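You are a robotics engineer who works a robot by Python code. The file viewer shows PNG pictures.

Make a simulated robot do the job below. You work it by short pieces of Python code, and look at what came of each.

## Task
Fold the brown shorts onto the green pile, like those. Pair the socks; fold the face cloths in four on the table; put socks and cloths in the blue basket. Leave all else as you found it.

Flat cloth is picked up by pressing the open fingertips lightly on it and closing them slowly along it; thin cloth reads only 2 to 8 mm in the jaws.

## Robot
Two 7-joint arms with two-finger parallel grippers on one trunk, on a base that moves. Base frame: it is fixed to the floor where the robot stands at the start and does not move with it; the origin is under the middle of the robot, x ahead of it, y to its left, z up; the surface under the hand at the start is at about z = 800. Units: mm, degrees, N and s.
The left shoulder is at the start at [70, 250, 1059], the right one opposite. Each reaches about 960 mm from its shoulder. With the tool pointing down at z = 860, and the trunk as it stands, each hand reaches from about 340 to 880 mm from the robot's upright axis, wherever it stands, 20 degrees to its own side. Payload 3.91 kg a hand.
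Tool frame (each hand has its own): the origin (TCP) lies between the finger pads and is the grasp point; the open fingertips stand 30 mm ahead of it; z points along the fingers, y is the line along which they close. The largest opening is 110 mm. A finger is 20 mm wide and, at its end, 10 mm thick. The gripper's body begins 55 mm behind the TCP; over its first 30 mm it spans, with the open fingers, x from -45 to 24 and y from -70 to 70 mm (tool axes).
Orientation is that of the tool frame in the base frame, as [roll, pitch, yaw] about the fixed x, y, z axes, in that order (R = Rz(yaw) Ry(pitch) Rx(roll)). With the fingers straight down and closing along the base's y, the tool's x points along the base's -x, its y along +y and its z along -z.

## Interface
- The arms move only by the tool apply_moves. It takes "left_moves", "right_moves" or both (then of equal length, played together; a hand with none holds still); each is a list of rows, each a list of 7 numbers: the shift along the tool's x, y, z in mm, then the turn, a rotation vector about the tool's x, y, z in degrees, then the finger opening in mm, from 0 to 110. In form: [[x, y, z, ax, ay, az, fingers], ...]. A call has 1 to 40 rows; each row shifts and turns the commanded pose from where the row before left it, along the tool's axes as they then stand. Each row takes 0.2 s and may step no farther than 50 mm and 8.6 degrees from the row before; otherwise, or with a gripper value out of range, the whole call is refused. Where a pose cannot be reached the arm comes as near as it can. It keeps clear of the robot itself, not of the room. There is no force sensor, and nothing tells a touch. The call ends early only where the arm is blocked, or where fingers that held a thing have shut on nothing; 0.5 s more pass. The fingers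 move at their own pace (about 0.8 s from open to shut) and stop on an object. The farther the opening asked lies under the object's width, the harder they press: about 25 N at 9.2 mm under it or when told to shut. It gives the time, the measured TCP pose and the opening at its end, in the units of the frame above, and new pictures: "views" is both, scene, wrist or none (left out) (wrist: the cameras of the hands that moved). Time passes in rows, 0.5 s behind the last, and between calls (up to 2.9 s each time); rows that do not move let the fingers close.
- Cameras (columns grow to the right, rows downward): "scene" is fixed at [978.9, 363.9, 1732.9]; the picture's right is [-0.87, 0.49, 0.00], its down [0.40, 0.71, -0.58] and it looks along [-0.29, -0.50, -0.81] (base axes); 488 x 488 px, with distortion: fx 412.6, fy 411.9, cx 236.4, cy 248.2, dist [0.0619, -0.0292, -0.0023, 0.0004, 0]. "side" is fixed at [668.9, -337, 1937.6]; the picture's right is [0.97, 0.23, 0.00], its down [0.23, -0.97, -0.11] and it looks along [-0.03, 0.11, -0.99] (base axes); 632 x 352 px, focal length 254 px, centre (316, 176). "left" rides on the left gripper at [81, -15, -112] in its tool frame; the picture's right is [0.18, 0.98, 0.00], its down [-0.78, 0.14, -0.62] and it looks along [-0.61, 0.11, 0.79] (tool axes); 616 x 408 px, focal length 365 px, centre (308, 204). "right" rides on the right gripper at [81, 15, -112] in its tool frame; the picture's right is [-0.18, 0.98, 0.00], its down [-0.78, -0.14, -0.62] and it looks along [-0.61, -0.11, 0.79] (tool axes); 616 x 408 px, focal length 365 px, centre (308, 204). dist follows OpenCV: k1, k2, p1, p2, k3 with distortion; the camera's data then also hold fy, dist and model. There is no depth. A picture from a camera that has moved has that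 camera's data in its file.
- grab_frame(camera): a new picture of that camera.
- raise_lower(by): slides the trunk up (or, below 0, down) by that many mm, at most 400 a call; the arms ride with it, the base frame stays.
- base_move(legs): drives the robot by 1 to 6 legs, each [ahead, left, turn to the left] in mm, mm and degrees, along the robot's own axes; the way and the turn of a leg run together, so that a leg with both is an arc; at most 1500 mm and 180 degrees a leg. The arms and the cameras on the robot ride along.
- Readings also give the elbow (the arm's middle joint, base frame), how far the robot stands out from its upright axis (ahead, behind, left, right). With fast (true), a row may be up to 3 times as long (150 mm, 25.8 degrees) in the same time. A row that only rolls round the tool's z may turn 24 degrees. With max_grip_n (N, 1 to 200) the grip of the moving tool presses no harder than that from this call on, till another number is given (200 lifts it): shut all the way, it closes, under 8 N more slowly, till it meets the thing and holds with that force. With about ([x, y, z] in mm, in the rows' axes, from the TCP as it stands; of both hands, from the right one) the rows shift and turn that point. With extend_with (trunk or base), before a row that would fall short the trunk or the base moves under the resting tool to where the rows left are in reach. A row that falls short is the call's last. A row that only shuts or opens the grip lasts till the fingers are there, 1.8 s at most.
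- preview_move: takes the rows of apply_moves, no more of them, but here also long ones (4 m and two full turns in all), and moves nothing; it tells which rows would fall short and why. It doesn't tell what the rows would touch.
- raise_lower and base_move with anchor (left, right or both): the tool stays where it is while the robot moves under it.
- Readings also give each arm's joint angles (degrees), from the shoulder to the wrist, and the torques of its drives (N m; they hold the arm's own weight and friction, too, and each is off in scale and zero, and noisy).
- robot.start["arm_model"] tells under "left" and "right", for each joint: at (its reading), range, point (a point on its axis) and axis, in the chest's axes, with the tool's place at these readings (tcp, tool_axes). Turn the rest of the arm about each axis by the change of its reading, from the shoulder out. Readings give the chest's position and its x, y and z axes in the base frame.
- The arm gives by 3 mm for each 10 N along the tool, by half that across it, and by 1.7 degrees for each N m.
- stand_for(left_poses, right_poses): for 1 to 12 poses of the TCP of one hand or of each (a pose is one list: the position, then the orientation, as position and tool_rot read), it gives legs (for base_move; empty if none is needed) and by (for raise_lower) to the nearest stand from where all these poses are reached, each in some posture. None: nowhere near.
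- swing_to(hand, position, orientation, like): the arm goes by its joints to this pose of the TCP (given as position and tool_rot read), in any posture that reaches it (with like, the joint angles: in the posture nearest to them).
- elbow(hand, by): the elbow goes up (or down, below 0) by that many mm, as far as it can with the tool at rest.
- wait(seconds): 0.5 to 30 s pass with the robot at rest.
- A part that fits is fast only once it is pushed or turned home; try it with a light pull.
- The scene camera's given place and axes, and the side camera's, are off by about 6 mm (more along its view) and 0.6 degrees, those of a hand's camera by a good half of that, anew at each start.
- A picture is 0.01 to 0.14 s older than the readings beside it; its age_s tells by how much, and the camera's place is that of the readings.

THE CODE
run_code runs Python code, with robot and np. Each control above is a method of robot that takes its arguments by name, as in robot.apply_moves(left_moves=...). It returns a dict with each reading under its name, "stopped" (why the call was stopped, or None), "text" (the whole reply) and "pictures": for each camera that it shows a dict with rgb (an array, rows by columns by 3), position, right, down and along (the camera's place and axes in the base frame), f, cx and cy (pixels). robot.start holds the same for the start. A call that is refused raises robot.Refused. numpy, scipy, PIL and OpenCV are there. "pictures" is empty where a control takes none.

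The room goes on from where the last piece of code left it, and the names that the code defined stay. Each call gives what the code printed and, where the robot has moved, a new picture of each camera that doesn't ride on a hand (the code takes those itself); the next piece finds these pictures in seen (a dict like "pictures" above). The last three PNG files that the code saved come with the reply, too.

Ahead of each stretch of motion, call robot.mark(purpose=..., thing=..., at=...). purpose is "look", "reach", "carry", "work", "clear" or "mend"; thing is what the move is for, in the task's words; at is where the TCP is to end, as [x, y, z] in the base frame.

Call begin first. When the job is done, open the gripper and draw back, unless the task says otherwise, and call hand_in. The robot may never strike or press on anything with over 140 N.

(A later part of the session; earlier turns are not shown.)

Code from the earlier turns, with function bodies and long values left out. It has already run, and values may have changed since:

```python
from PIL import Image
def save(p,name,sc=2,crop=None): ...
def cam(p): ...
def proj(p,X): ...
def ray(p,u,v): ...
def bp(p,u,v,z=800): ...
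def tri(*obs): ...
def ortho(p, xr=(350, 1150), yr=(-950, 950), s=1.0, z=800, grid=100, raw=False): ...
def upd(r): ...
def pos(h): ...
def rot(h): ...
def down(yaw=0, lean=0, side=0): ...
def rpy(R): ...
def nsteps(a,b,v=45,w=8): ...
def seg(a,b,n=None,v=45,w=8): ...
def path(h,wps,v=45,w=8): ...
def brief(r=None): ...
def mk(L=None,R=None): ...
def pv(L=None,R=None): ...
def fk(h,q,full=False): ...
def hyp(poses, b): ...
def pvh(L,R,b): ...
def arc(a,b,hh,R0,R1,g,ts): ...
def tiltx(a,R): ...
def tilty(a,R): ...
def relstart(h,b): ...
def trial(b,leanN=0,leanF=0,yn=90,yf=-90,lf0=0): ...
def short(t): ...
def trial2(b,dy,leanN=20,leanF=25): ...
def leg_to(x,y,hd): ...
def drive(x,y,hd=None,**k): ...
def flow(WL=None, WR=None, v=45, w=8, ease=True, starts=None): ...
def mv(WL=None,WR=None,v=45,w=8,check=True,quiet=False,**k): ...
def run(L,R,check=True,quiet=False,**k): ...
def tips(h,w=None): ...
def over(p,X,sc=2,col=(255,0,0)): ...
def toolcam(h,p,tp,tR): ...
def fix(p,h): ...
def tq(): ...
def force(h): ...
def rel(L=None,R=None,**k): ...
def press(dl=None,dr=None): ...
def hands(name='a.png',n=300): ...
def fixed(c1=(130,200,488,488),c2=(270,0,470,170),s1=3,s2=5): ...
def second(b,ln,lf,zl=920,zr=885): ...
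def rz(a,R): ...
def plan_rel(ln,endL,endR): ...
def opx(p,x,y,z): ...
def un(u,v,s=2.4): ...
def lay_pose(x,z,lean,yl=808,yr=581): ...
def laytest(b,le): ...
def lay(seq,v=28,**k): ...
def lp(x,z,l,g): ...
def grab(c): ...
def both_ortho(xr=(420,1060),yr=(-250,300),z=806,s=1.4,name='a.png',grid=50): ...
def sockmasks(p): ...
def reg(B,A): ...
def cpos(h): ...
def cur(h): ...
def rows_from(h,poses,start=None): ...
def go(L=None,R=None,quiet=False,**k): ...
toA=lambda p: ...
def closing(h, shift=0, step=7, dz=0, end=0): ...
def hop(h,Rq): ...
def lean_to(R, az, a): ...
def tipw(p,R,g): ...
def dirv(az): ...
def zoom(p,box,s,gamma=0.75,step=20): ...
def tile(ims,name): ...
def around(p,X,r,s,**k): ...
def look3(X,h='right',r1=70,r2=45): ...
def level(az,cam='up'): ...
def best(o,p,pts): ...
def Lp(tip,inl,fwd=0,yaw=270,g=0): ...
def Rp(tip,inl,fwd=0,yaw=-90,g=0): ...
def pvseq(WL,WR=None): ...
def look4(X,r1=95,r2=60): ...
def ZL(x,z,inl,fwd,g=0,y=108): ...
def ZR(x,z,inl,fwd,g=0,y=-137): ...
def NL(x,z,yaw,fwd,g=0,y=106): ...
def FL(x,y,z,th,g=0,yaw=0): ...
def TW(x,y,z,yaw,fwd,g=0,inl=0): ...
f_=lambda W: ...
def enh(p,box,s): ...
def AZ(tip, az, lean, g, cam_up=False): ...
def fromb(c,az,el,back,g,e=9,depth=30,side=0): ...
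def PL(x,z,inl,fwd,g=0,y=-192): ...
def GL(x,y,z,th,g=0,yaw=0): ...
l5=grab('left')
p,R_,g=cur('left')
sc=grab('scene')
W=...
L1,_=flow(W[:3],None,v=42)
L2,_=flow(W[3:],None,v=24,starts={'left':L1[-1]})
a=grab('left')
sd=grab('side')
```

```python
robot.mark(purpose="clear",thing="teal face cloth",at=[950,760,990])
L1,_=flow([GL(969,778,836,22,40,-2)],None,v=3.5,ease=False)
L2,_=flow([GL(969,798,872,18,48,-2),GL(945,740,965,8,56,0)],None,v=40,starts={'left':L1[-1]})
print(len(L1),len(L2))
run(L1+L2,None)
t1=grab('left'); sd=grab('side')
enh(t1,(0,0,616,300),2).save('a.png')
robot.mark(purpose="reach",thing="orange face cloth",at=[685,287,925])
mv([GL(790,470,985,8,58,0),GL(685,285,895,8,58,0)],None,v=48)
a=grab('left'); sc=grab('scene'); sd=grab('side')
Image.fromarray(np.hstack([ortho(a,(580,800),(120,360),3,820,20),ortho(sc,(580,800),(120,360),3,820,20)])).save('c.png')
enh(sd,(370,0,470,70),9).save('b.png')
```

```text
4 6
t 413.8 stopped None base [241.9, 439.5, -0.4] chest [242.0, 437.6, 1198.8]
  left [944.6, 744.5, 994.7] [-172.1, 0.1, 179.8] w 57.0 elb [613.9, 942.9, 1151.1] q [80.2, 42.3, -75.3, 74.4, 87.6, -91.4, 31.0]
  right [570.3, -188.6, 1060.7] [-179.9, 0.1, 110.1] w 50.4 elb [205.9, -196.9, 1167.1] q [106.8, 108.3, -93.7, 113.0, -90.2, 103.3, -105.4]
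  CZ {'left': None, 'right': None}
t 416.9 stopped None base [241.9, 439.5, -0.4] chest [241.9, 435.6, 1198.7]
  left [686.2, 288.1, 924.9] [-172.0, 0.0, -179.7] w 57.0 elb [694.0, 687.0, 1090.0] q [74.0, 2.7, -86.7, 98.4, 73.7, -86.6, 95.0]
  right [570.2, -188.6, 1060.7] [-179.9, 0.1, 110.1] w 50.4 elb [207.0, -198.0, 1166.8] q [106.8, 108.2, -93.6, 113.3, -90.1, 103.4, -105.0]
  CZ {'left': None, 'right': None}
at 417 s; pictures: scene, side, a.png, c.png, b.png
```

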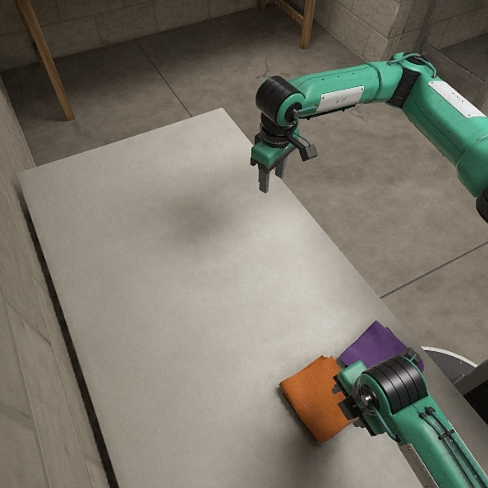

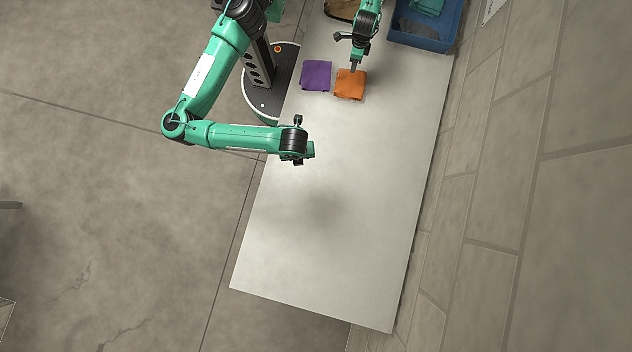

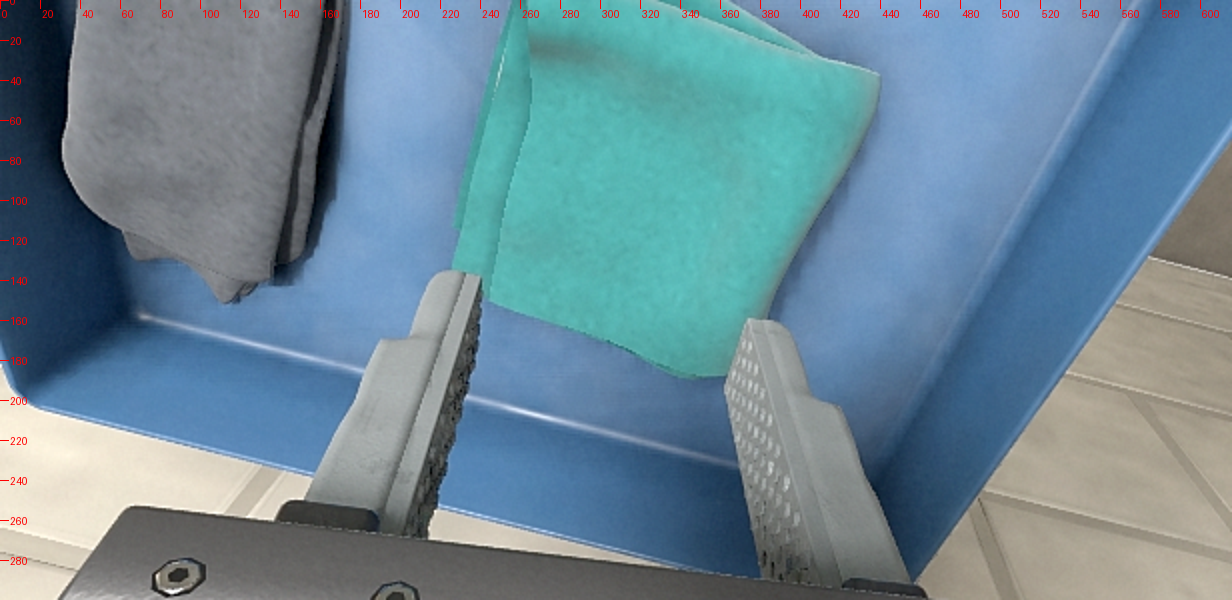

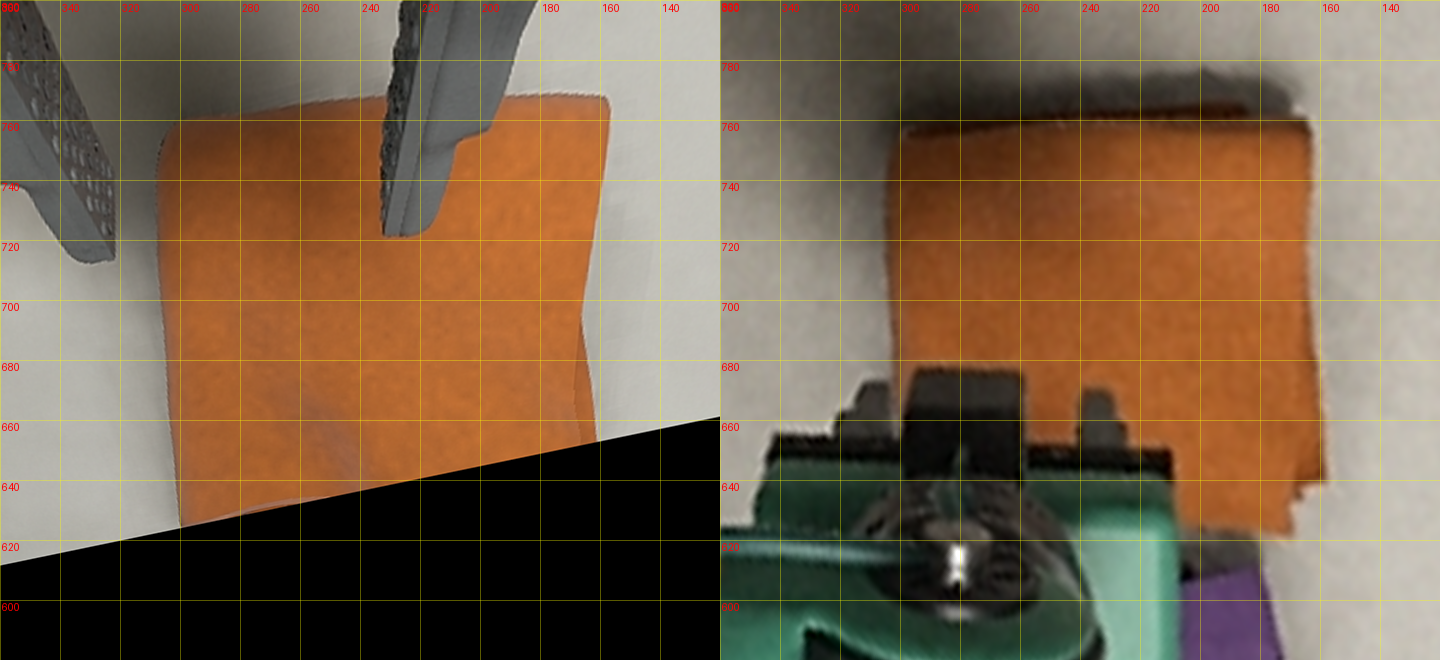

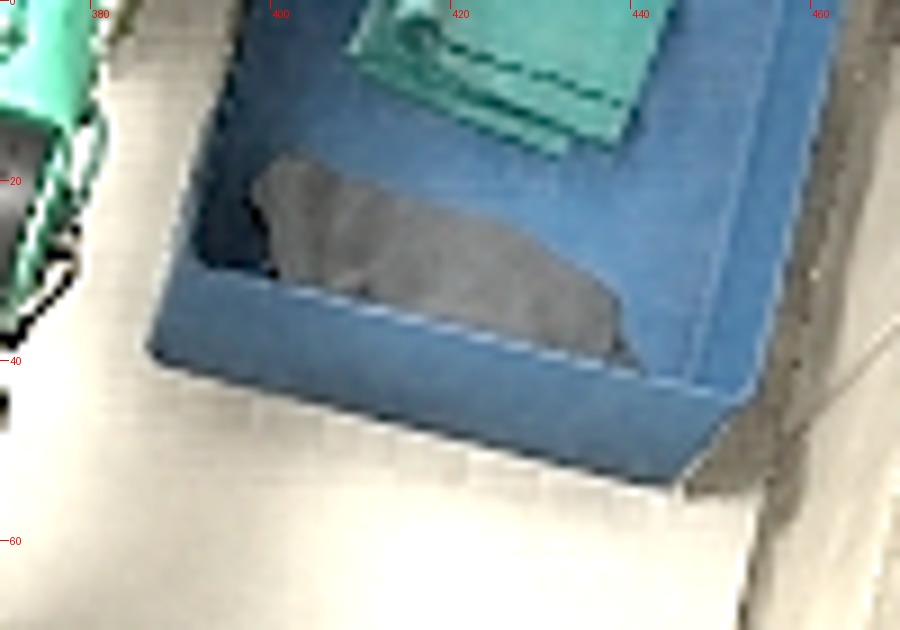

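```python
q=dict(t1); q['rgb']=np.clip((t1['rgb'].astype(float)-5)*1.7,0,255).astype(np.uint8)
Image.fromarray(ortho(q,(850,1120),(480,900),2.2,822,50)).save('c.png')
mv([GL(691,283,835,8,54,3),GL(692,283,807.8,8,54,3)],None,v=28)
p,R_,g=cur('left')
run([(p+R_.apply([0.02*(i+1),0,0]),R_,w) for i,w in enumerate((46,38,30,22,14,4,0,0))],None)
a0=grab('left')
robot.mark(purpose="carry",thing="orange face cloth",at=[965,785,875])
mv([GL(693,282,860,12,0,3),GL(715,305,965,25,0,2)],None,v=30)
a=grab('left'); sc=grab('scene'); sd=grab('side')
tile([enh(a0,(100,0,500,280),1.9),enh(a,(100,0,500,280),1.9)],'a.png'); tile([around(sc,[715,280,900],60,385/60,step=10),around(sd,[715,280,900],35,385/35,step=10)],'b.png')
```

```text
t 418.3 stopped None base [241.9, 439.5, -0.4] chest [241.2, 436.0, 1199.1]
  left [692.2, 286.6, 839.3] [-171.7, 0.0, -177.1] w 54.0 elb [678.9, 685.9, 1047.0] q [67.8, 2.6, -92.1, 93.3, 66.9, -79.9, 94.4]
  right [569.7, -188.8, 1060.7] [-180.0, 0.1, 110.1] w 50.4 elb [207.0, -198.0, 1166.8] q [106.8, 108.2, -93.7, 113.2, -90.2, 103.3, -105.1]
  CZ {'left': np.float64(837.508042062247), 'right': None}
t 420.8 stopped None base [242.0, 439.4, -0.4] chest [241.0, 435.8, 1199.0]
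  left [692.7, 285.1, 842.3] [-171.6, 0.3, -177.2] w 13.3 elb [680.1, 685.0, 1048.0] q [67.9, 2.4, -91.9, 93.3, 66.8, -80.1, 94.5]
  right [569.9, -188.9, 1060.6] [-180.0, 0.1, 110.1] w 50.4 elb [207.0, -198.0, 1166.8] q [106.8, 108.2, -93.7, 113.2, -90.2, 103.3, -105.1]
  CZ {'left': np.float64(837.508042062247), 'right': None}
t 422.6 stopped None base [241.9, 439.4, -0.4] chest [242.1, 436.0, 1198.5]
  left [714.5, 319.0, 992.7] [-155.6, -0.3, -177.9] w 11.5 elb [688.0, 762.0, 1093.1] q [73.8, 13.5, -77.6, 106.3, 76.3, -77.7, 91.9]
  right [570.3, -189.2, 1060.5] [-180.0, 0.0, 110.1] w 50.4 elb [207.0, -198.0, 1166.8] q [106.8, 108.2, -93.6, 113.1, -90.1, 103.4, -105.2]
  CZ {'left': None, 'right': None}
at 423 s; pictures: scene, side, c.png, a.png, b.png
```

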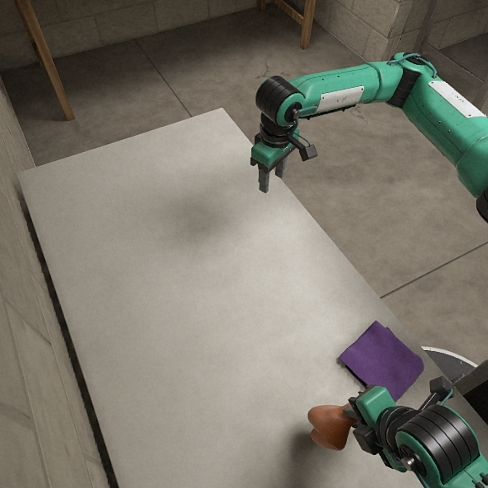

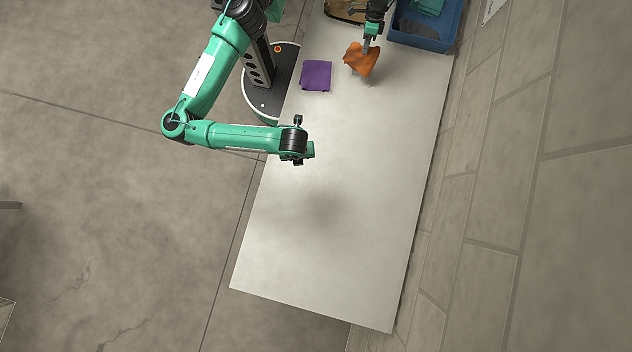

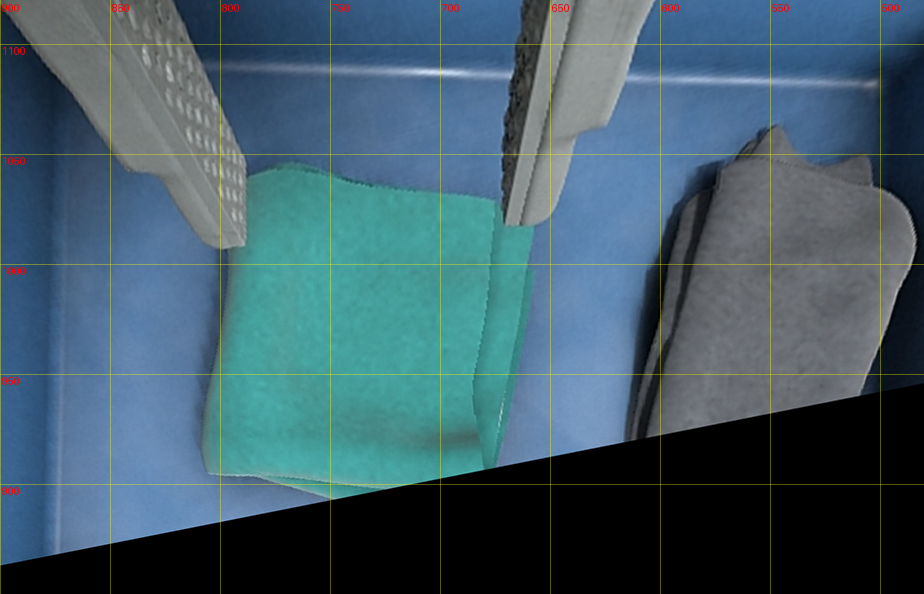

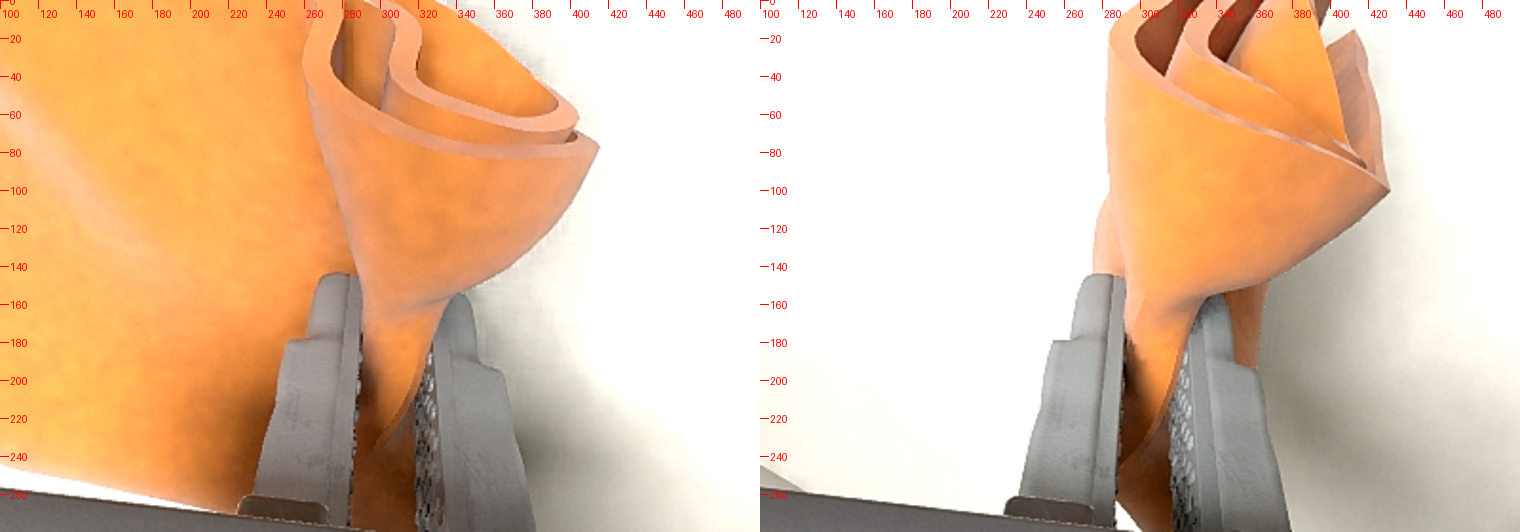

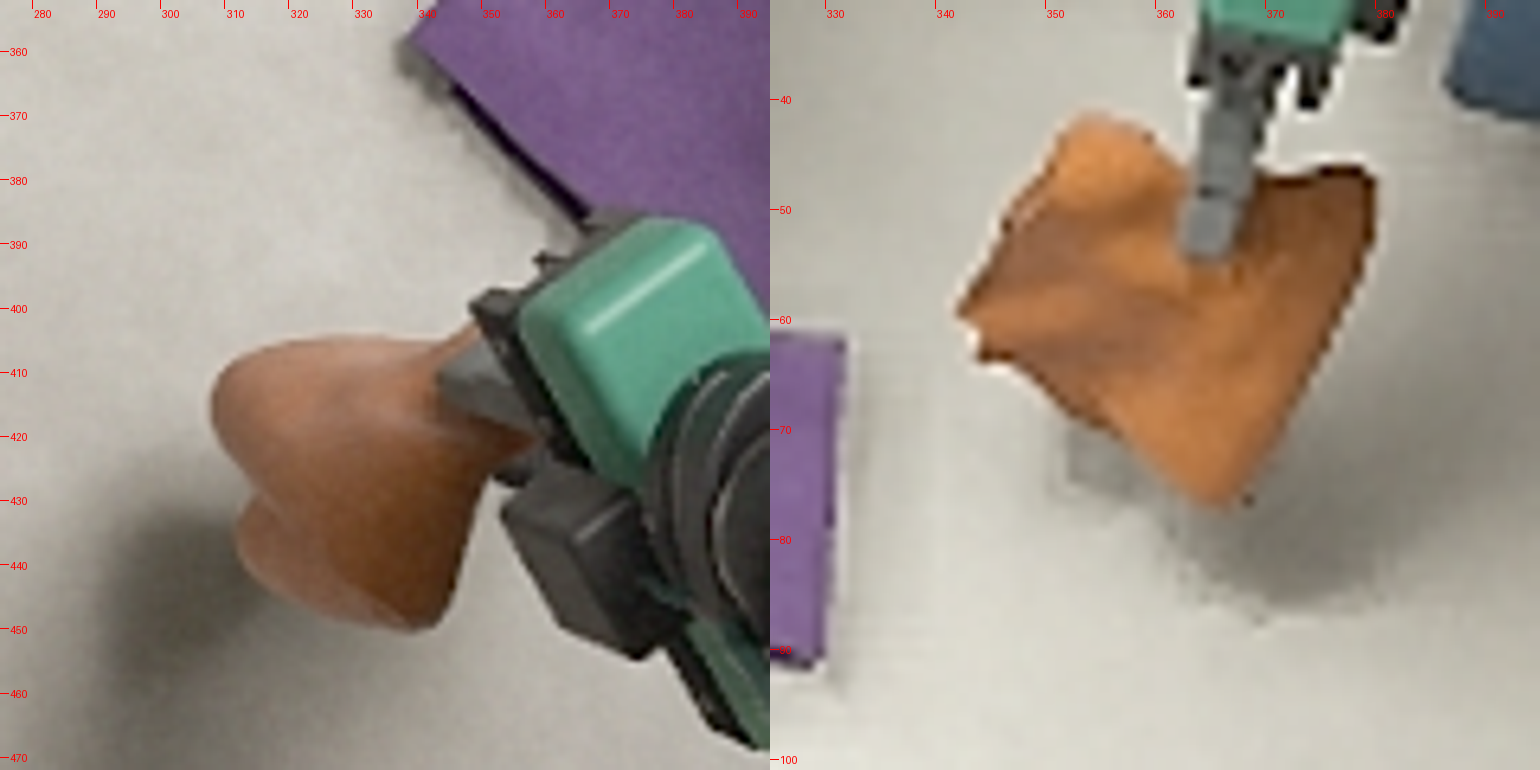

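```python
W=[GL(790,410,1022,25,0,1),GL(945,615,1020,28,0,-3),GL(962,668,946,32,0,-5),GL(965,708,912,32,0,-5),GL(968,746,880,28,0,-5),GL(970,781,847,23,0,-5)]
print(pvseq(W))
L1,_=flow(W[:3],None,v=42)
L2,_=flow(W[3:],None,v=22,starts={'left':L1[-1]})
run(L1+L2,None)
a=grab('left'); sd=grab('side')
enh(a,(0,0,616,300),2).save('a.png'); enh(sd,(370,0,470,70),9).save('b.png')
```

```text
every row is in reach
t 428.5 stopped None base [241.9, 439.4, -0.4] chest [241.9, 437.5, 1199.5]
  left [971.2, 791.5, 872.4] [-156.5, 0.0, 174.9] w 11.5 elb [610.0, 925.0, 1082.1] q [67.3, 38.8, -67.3, 53.4, 94.8, -83.3, 4.4]
  right [570.0, -188.9, 1060.5] [-180.0, 0.1, 110.1] w 50.4 elb [205.9, -196.7, 1166.9] q [106.8, 108.3, -93.8, 113.0, -90.2, 103.2, -105.4]
  CZ {'left': None, 'right': None}
at 429 s; pictures: scene, side, a.png, b.png
```

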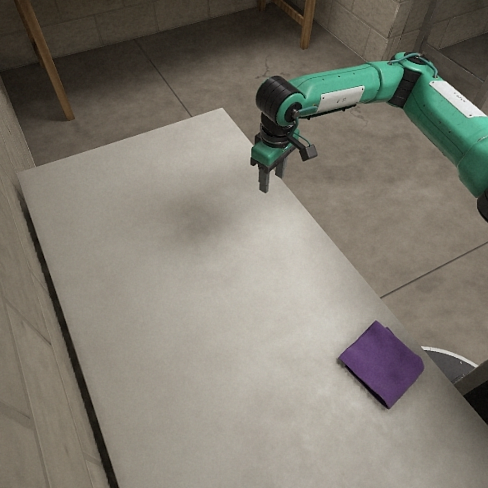

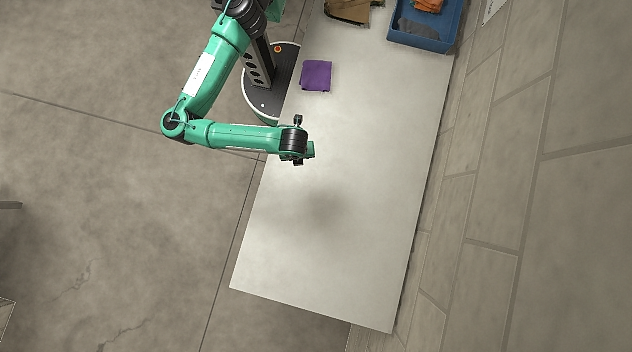

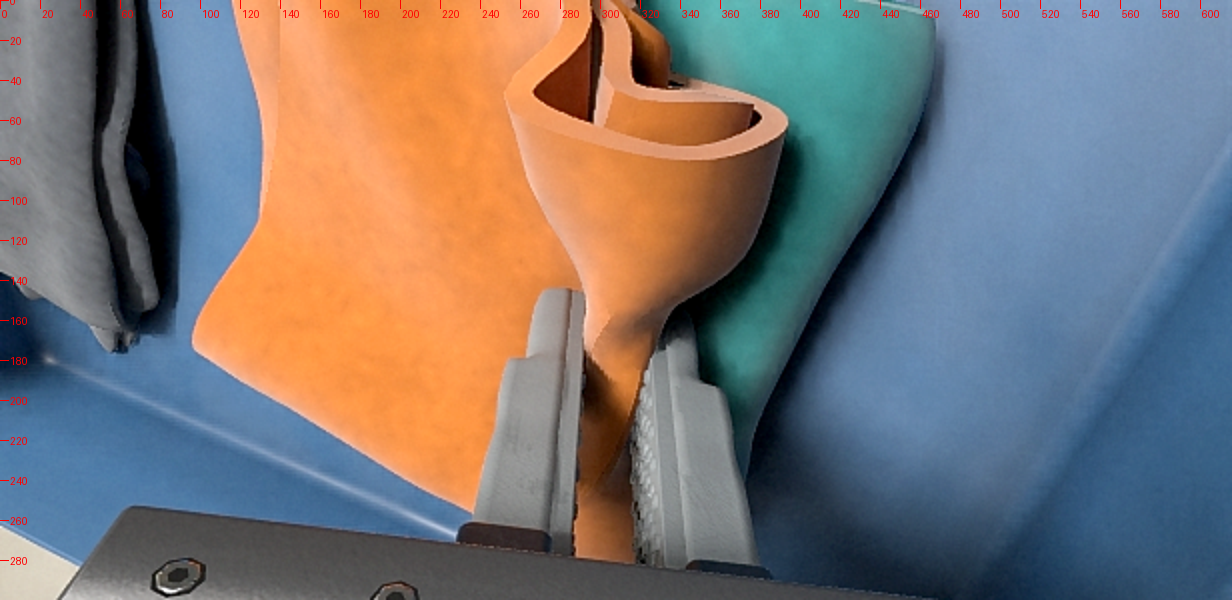

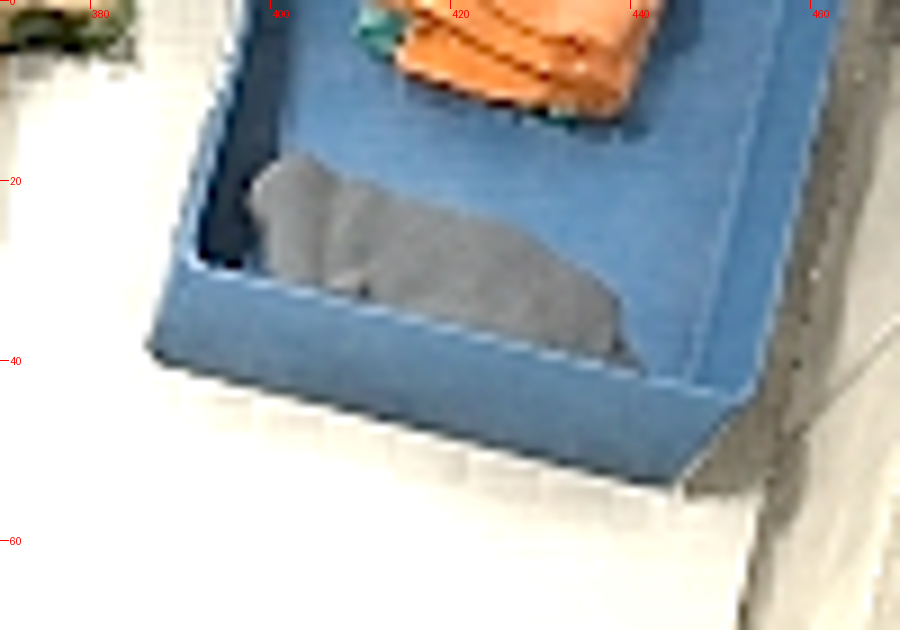

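```python
robot.mark(purpose="clear",thing="orange face cloth",at=[925,750,1010])
L1,_=flow([GL(971,791,855,20,42,-5)],None,v=4,ease=False)
L2,_=flow([GL(971,808,892,16,48,-4),GL(925,745,985,8,54,0)],None,v=40,starts={'left':L1[-1]})
run(L1+L2,None)
t2=grab('left'); sd=grab('side')
enh(t2,(0,0,616,300),2).save('a.png')
W=[GL(700,470,990,8,54,3),GL(528,287,895,8,54,8)]
print(pvseq(W+[GL(528,287,808,8,54,8)]))
robot.mark(purpose="reach",thing="purple face cloth",at=[528,290,925])
mv(W,None,v=48)
a=grab('left'); sc=grab('scene'); sd=grab('side')
q=dict(a); q['rgb']=np.clip((a['rgb'].astype(float)-5)*1.5,0,255).astype(np.uint8)
Image.fromarray(np.hstack([ortho(q,(420,640),(120,360),3,820,20),ortho(sd,(420,640),(120,360),3,820,20)])).save('c.png')
enh(sd,(370,0,470,70),9).save('b.png')
```

```text
t 431.0 stopped None base [241.9, 439.4, -0.4] chest [242.2, 437.4, 1198.1]
  left [925.1, 748.9, 1013.8] [-172.1, 0.0, -179.8] w 52.6 elb [603.1, 956.1, 1147.9] q [79.0, 44.7, -71.1, 79.2, 86.7, -94.8, 33.5]
  right [570.4, -188.6, 1060.7] [-179.9, 0.1, 110.1] w 50.4 elb [206.0, -197.8, 1166.1] q [106.8, 108.3, -93.6, 113.0, -90.1, 103.3, -105.3]
  CZ {'left': None, 'right': None}
every row is in reach
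t 434.3 stopped None base [241.9, 439.5, -0.4] chest [241.3, 435.6, 1198.8]
  left [526.4, 292.0, 923.3] [-172.3, 0.2, -172.3] w 52.6 elb [679.9, 648.9, 1055.1] q [68.8, -2.8, -90.7, 117.7, 66.3, -93.9, 126.0]
  right [570.1, -188.9, 1060.6] [-179.9, 0.1, 110.1] w 50.4 elb [207.1, -197.9, 1166.9] q [106.8, 108.2, -93.6, 113.2, -90.2, 103.3, -105.0]
  CZ {'left': None, 'right': None}
at 434 s; pictures: scene, side, a.png, c.png, b.png
```

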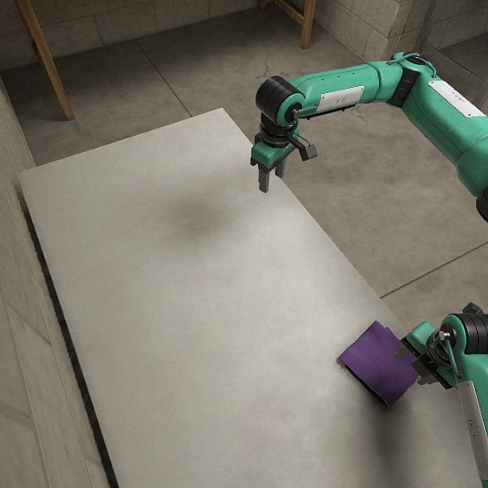

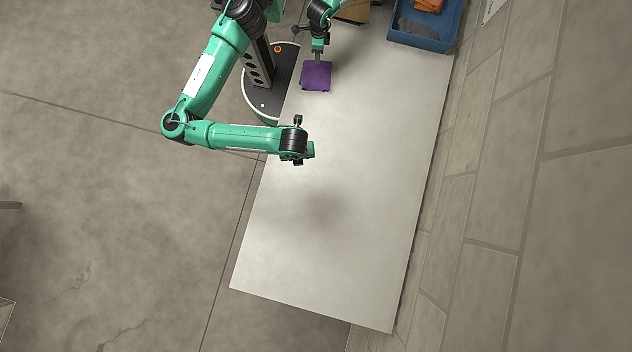

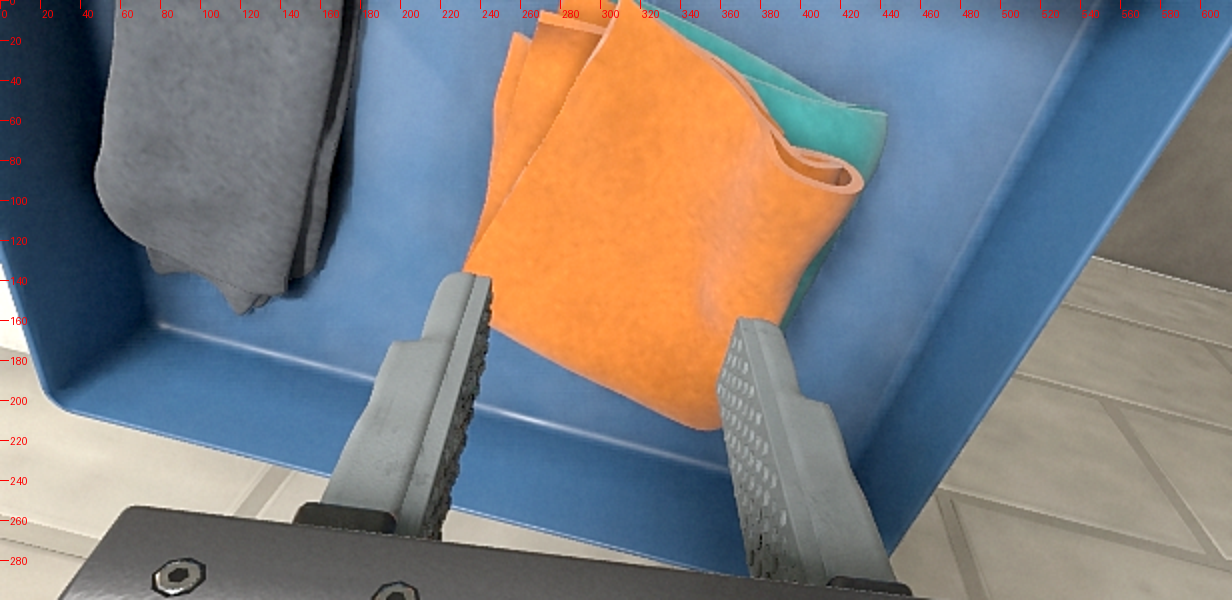

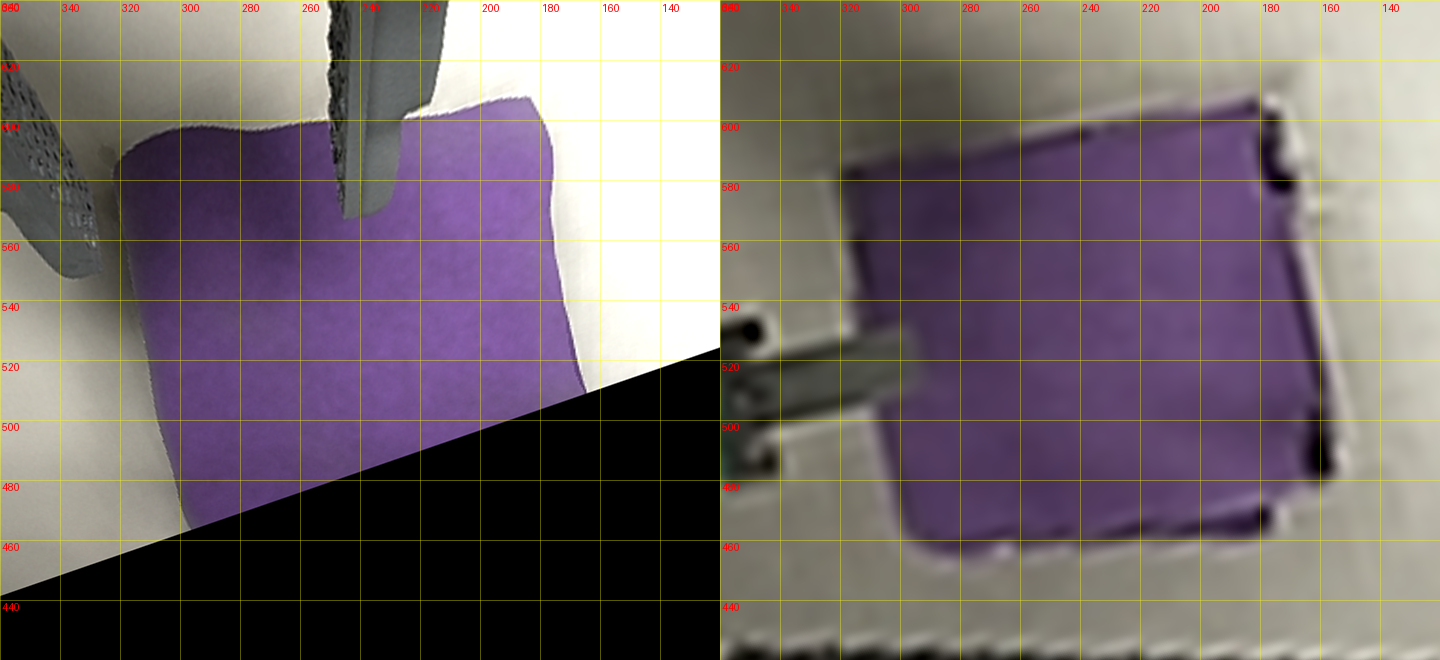

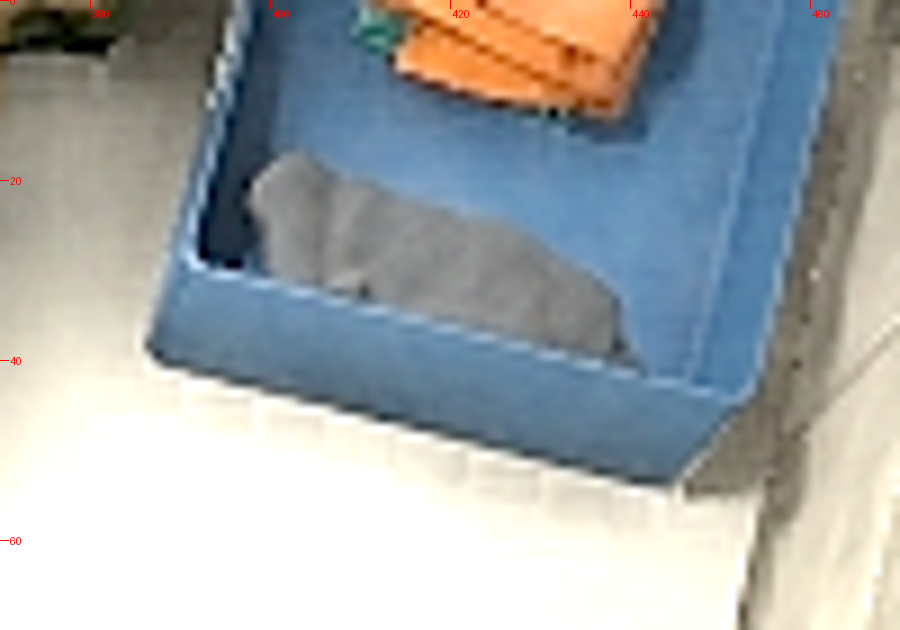

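```python
q=dict(t2); q['rgb']=np.clip((t2['rgb'].astype(float)-5)*1.5,0,255).astype(np.uint8)
Image.fromarray(np.hstack([ortho(q,(860,1100),(620,860),3.2,835,20),ortho(sd,(860,1100),(620,860),3.2,832,20)])).save('c.png')
zoom(q,(210,0,470,230),4.5).save('a.png')
```

```text
at 434 s; pictures: c.png, a.png
```

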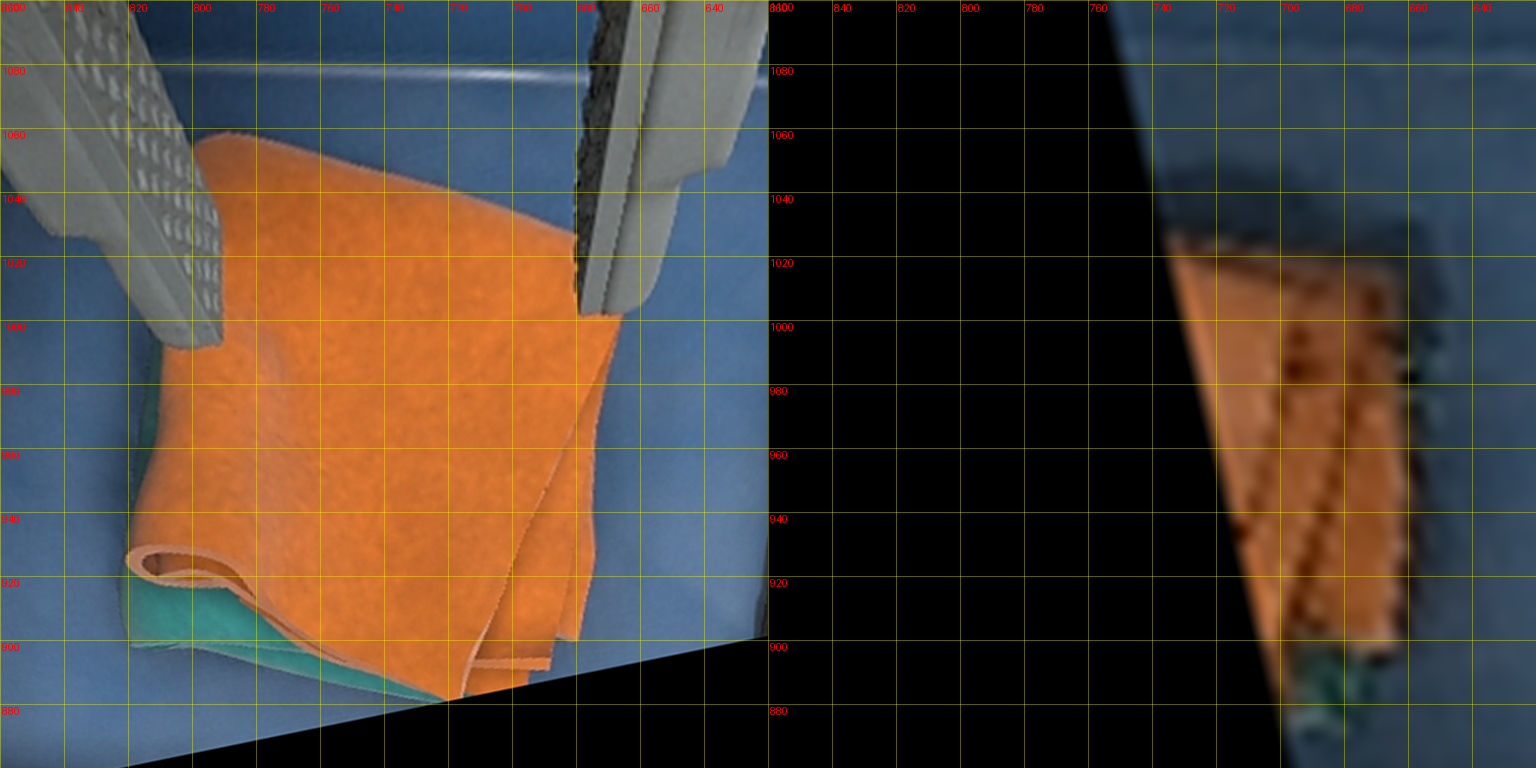

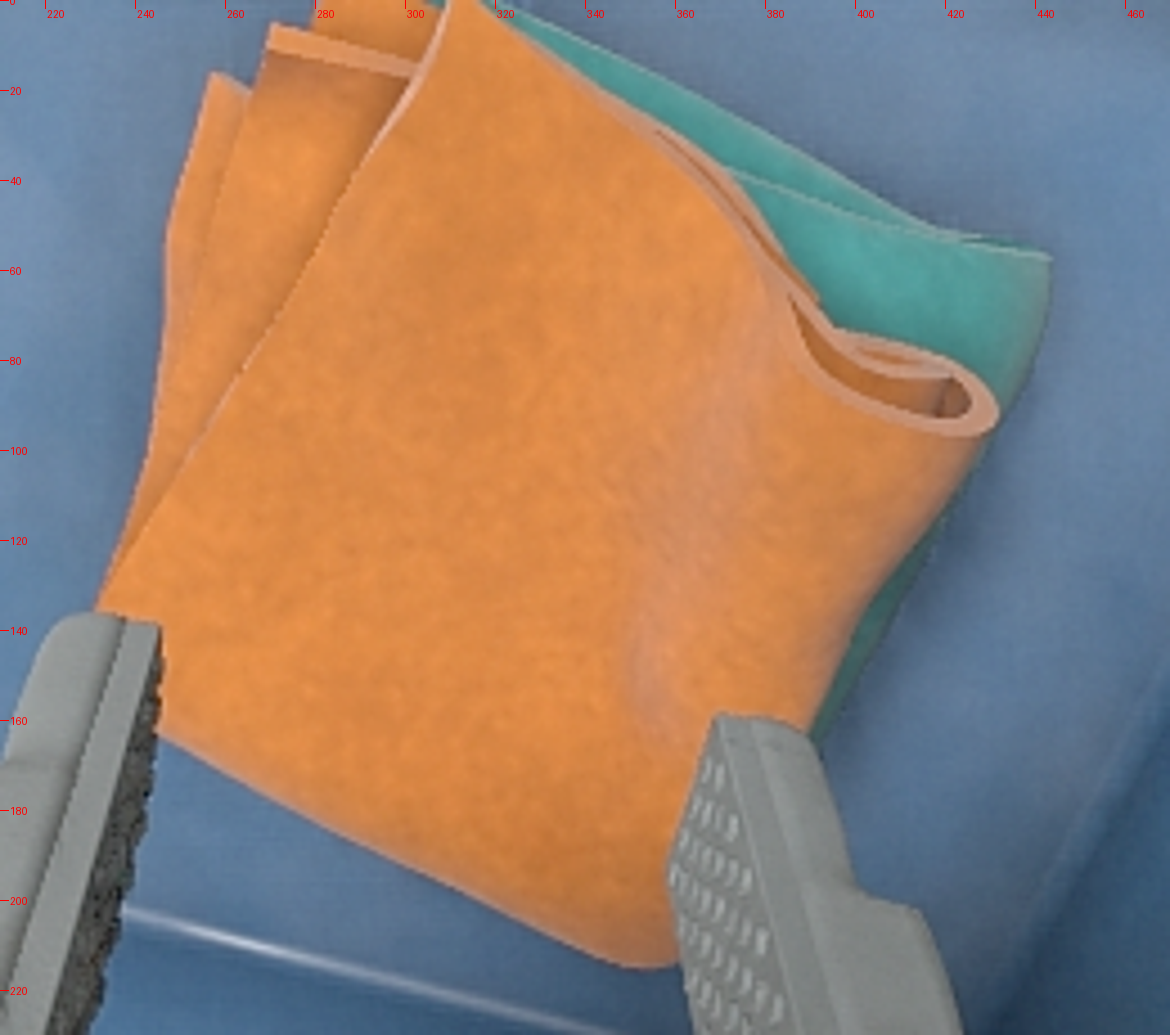

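```python
mv([GL(529,289,835,8,52,10),GL(529.5,289.5,807.8,8,52,10)],None,v=28)
p,R_,g=cur('left')
run([(p+R_.apply([0.02*(i+1),0,0]),R_,w) for i,w in enumerate((44,36,28,20,12,4,0,0))],None)
a0=grab('left')
robot.mark(purpose="carry",thing="purple face cloth",at=[968,795,893])
mv([GL(531,288,860,12,0,10),GL(575,315,970,25,0,6)],None,v=30)
a=grab('left'); sc=grab('scene'); sd=grab('side')
tile([enh(a0,(100,0,500,280),1.9),enh(a,(100,0,500,280),1.9)],'a.png'); tile([around(sc,[575,290,900],60,385/60,step=10),around(sd,[575,290,900],35,385/35,step=10)],'b.png')
```

```text
t 436.1 stopped None base [241.9, 439.4, -0.4] chest [241.0, 435.9, 1198.6]
  left [529.2, 293.5, 839.1] [-171.3, -0.3, -170.0] w 52.6 elb [662.9, 666.9, 1013.9] q [62.8, -0.1, -98.5, 113.7, 57.0, -86.3, 125.0]
  right [570.0, -189.0, 1060.5] [-180.0, 0.1, 110.1] w 50.4 elb [207.1, -197.9, 1166.9] q [106.8, 108.2, -93.7, 113.2, -90.2, 103.3, -105.1]
  CZ {'left': np.float64(837.5080420622471), 'right': None}
t 438.6 stopped None base [241.9, 439.5, -0.4] chest [240.8, 435.9, 1198.6]
  left [528.9, 293.2, 841.7] [-171.5, -0.4, -170.1] w 12.8 elb [664.0, 666.1, 1014.0] q [62.9, -0.3, -98.1, 113.6, 57.4, -86.7, 124.8]
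  right [570.0, -188.9, 1060.5] [-180.0, 0.1, 110.1] w 50.4 elb [207.1, -197.9, 1166.9] q [106.8, 108.1, -93.7, 113.1, -90.2, 103.3, -105.1]
  CZ {'left': np.float64(837.5088798164602), 'right': None}
t 440.5 stopped None base [241.9, 439.4, -0.4] chest [241.5, 436.0, 1198.0]
  left [573.5, 327.7, 998.9] [-155.4, 0.5, -173.6] w 11.5 elb [685.9, 742.9, 1073.9] q [71.2, 10.7, -79.9, 127.6, 66.2, -84.7, 118.8]
  right [570.1, -189.2, 1060.5] [-180.0, 0.1, 110.1] w 50.4 elb [207.0, -197.9, 1166.0] q [106.9, 108.2, -93.6, 113.1, -90.1, 103.4, -105.1]
  CZ {'left': None, 'right': None}
at 441 s; pictures: scene, side, a.png, b.png
```

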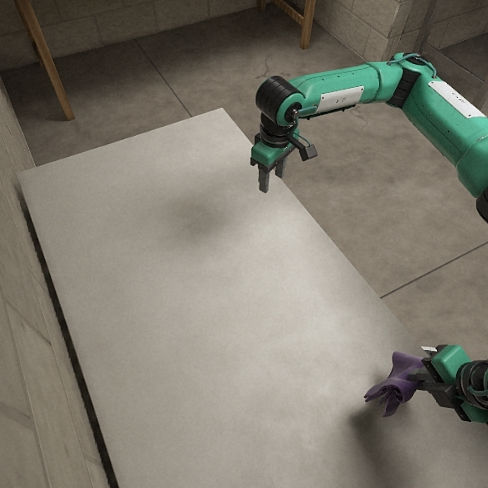

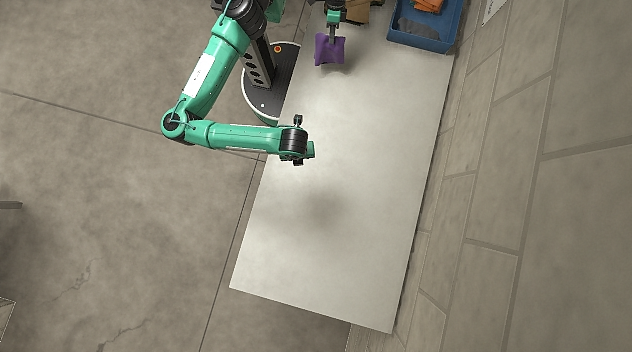

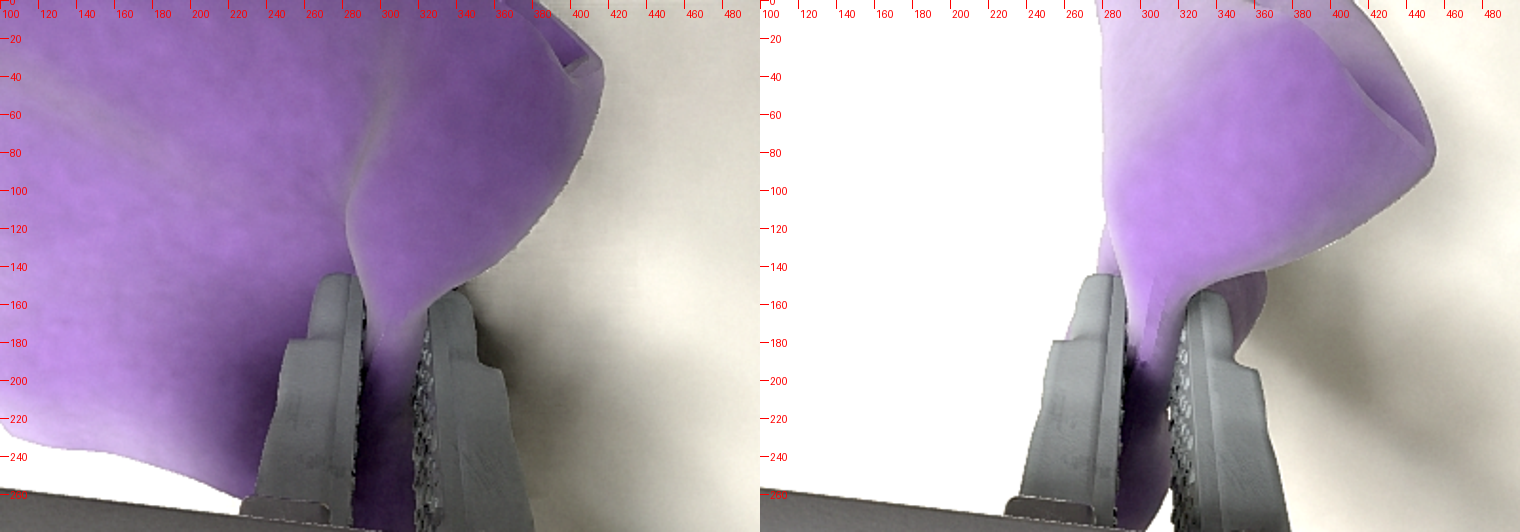

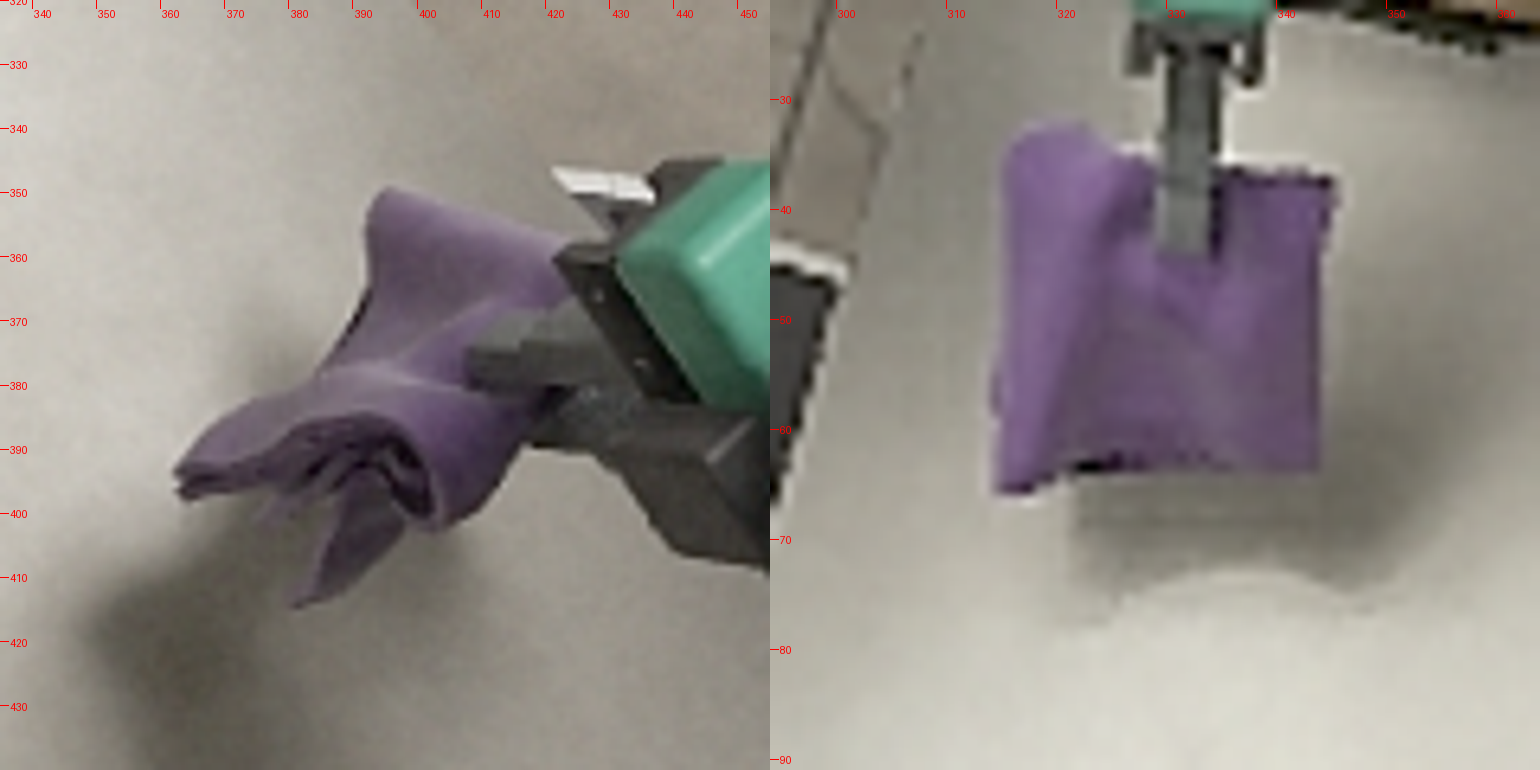

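```python
W=[GL(740,410,1025,28,0,3),GL(935,595,1025,36,0,-4),GL(960,650,962,40,0,-6),GL(964,700,932,40,0,-6),GL(967,746,900,35,0,-6),GL(970,788,866,29,0,-6)]
print(pvseq(W))
L1,_=flow(W[:3],None,v=42)
L2,_=flow(W[3:],None,v=22,starts={'left':L1[-1]})
run(L1+L2,None)
a=grab('left'); sd=grab('side')
enh(a,(0,0,616,300),2).save('a.png'); enh(sd,(370,0,470,70),9).save('b.png')
```

```text
every row is in reach
t 447.8 stopped None base [241.9, 439.4, -0.4] chest [242.1, 437.6, 1198.8]
  left [972.5, 800.5, 889.2] [-150.8, 0.0, 173.7] w 10.7 elb [611.0, 923.0, 1079.1] q [66.7, 38.4, -62.3, 49.7, 97.4, -87.3, -0.2]
  right [570.1, -188.8, 1060.6] [-180.0, 0.1, 110.1] w 50.4 elb [206.1, -197.0, 1166.9] q [106.8, 108.3, -93.7, 113.0, -90.2, 103.2, -105.4]
  CZ {'left': None, 'right': None}
at 448 s; pictures: scene, side, a.png, b.png
```

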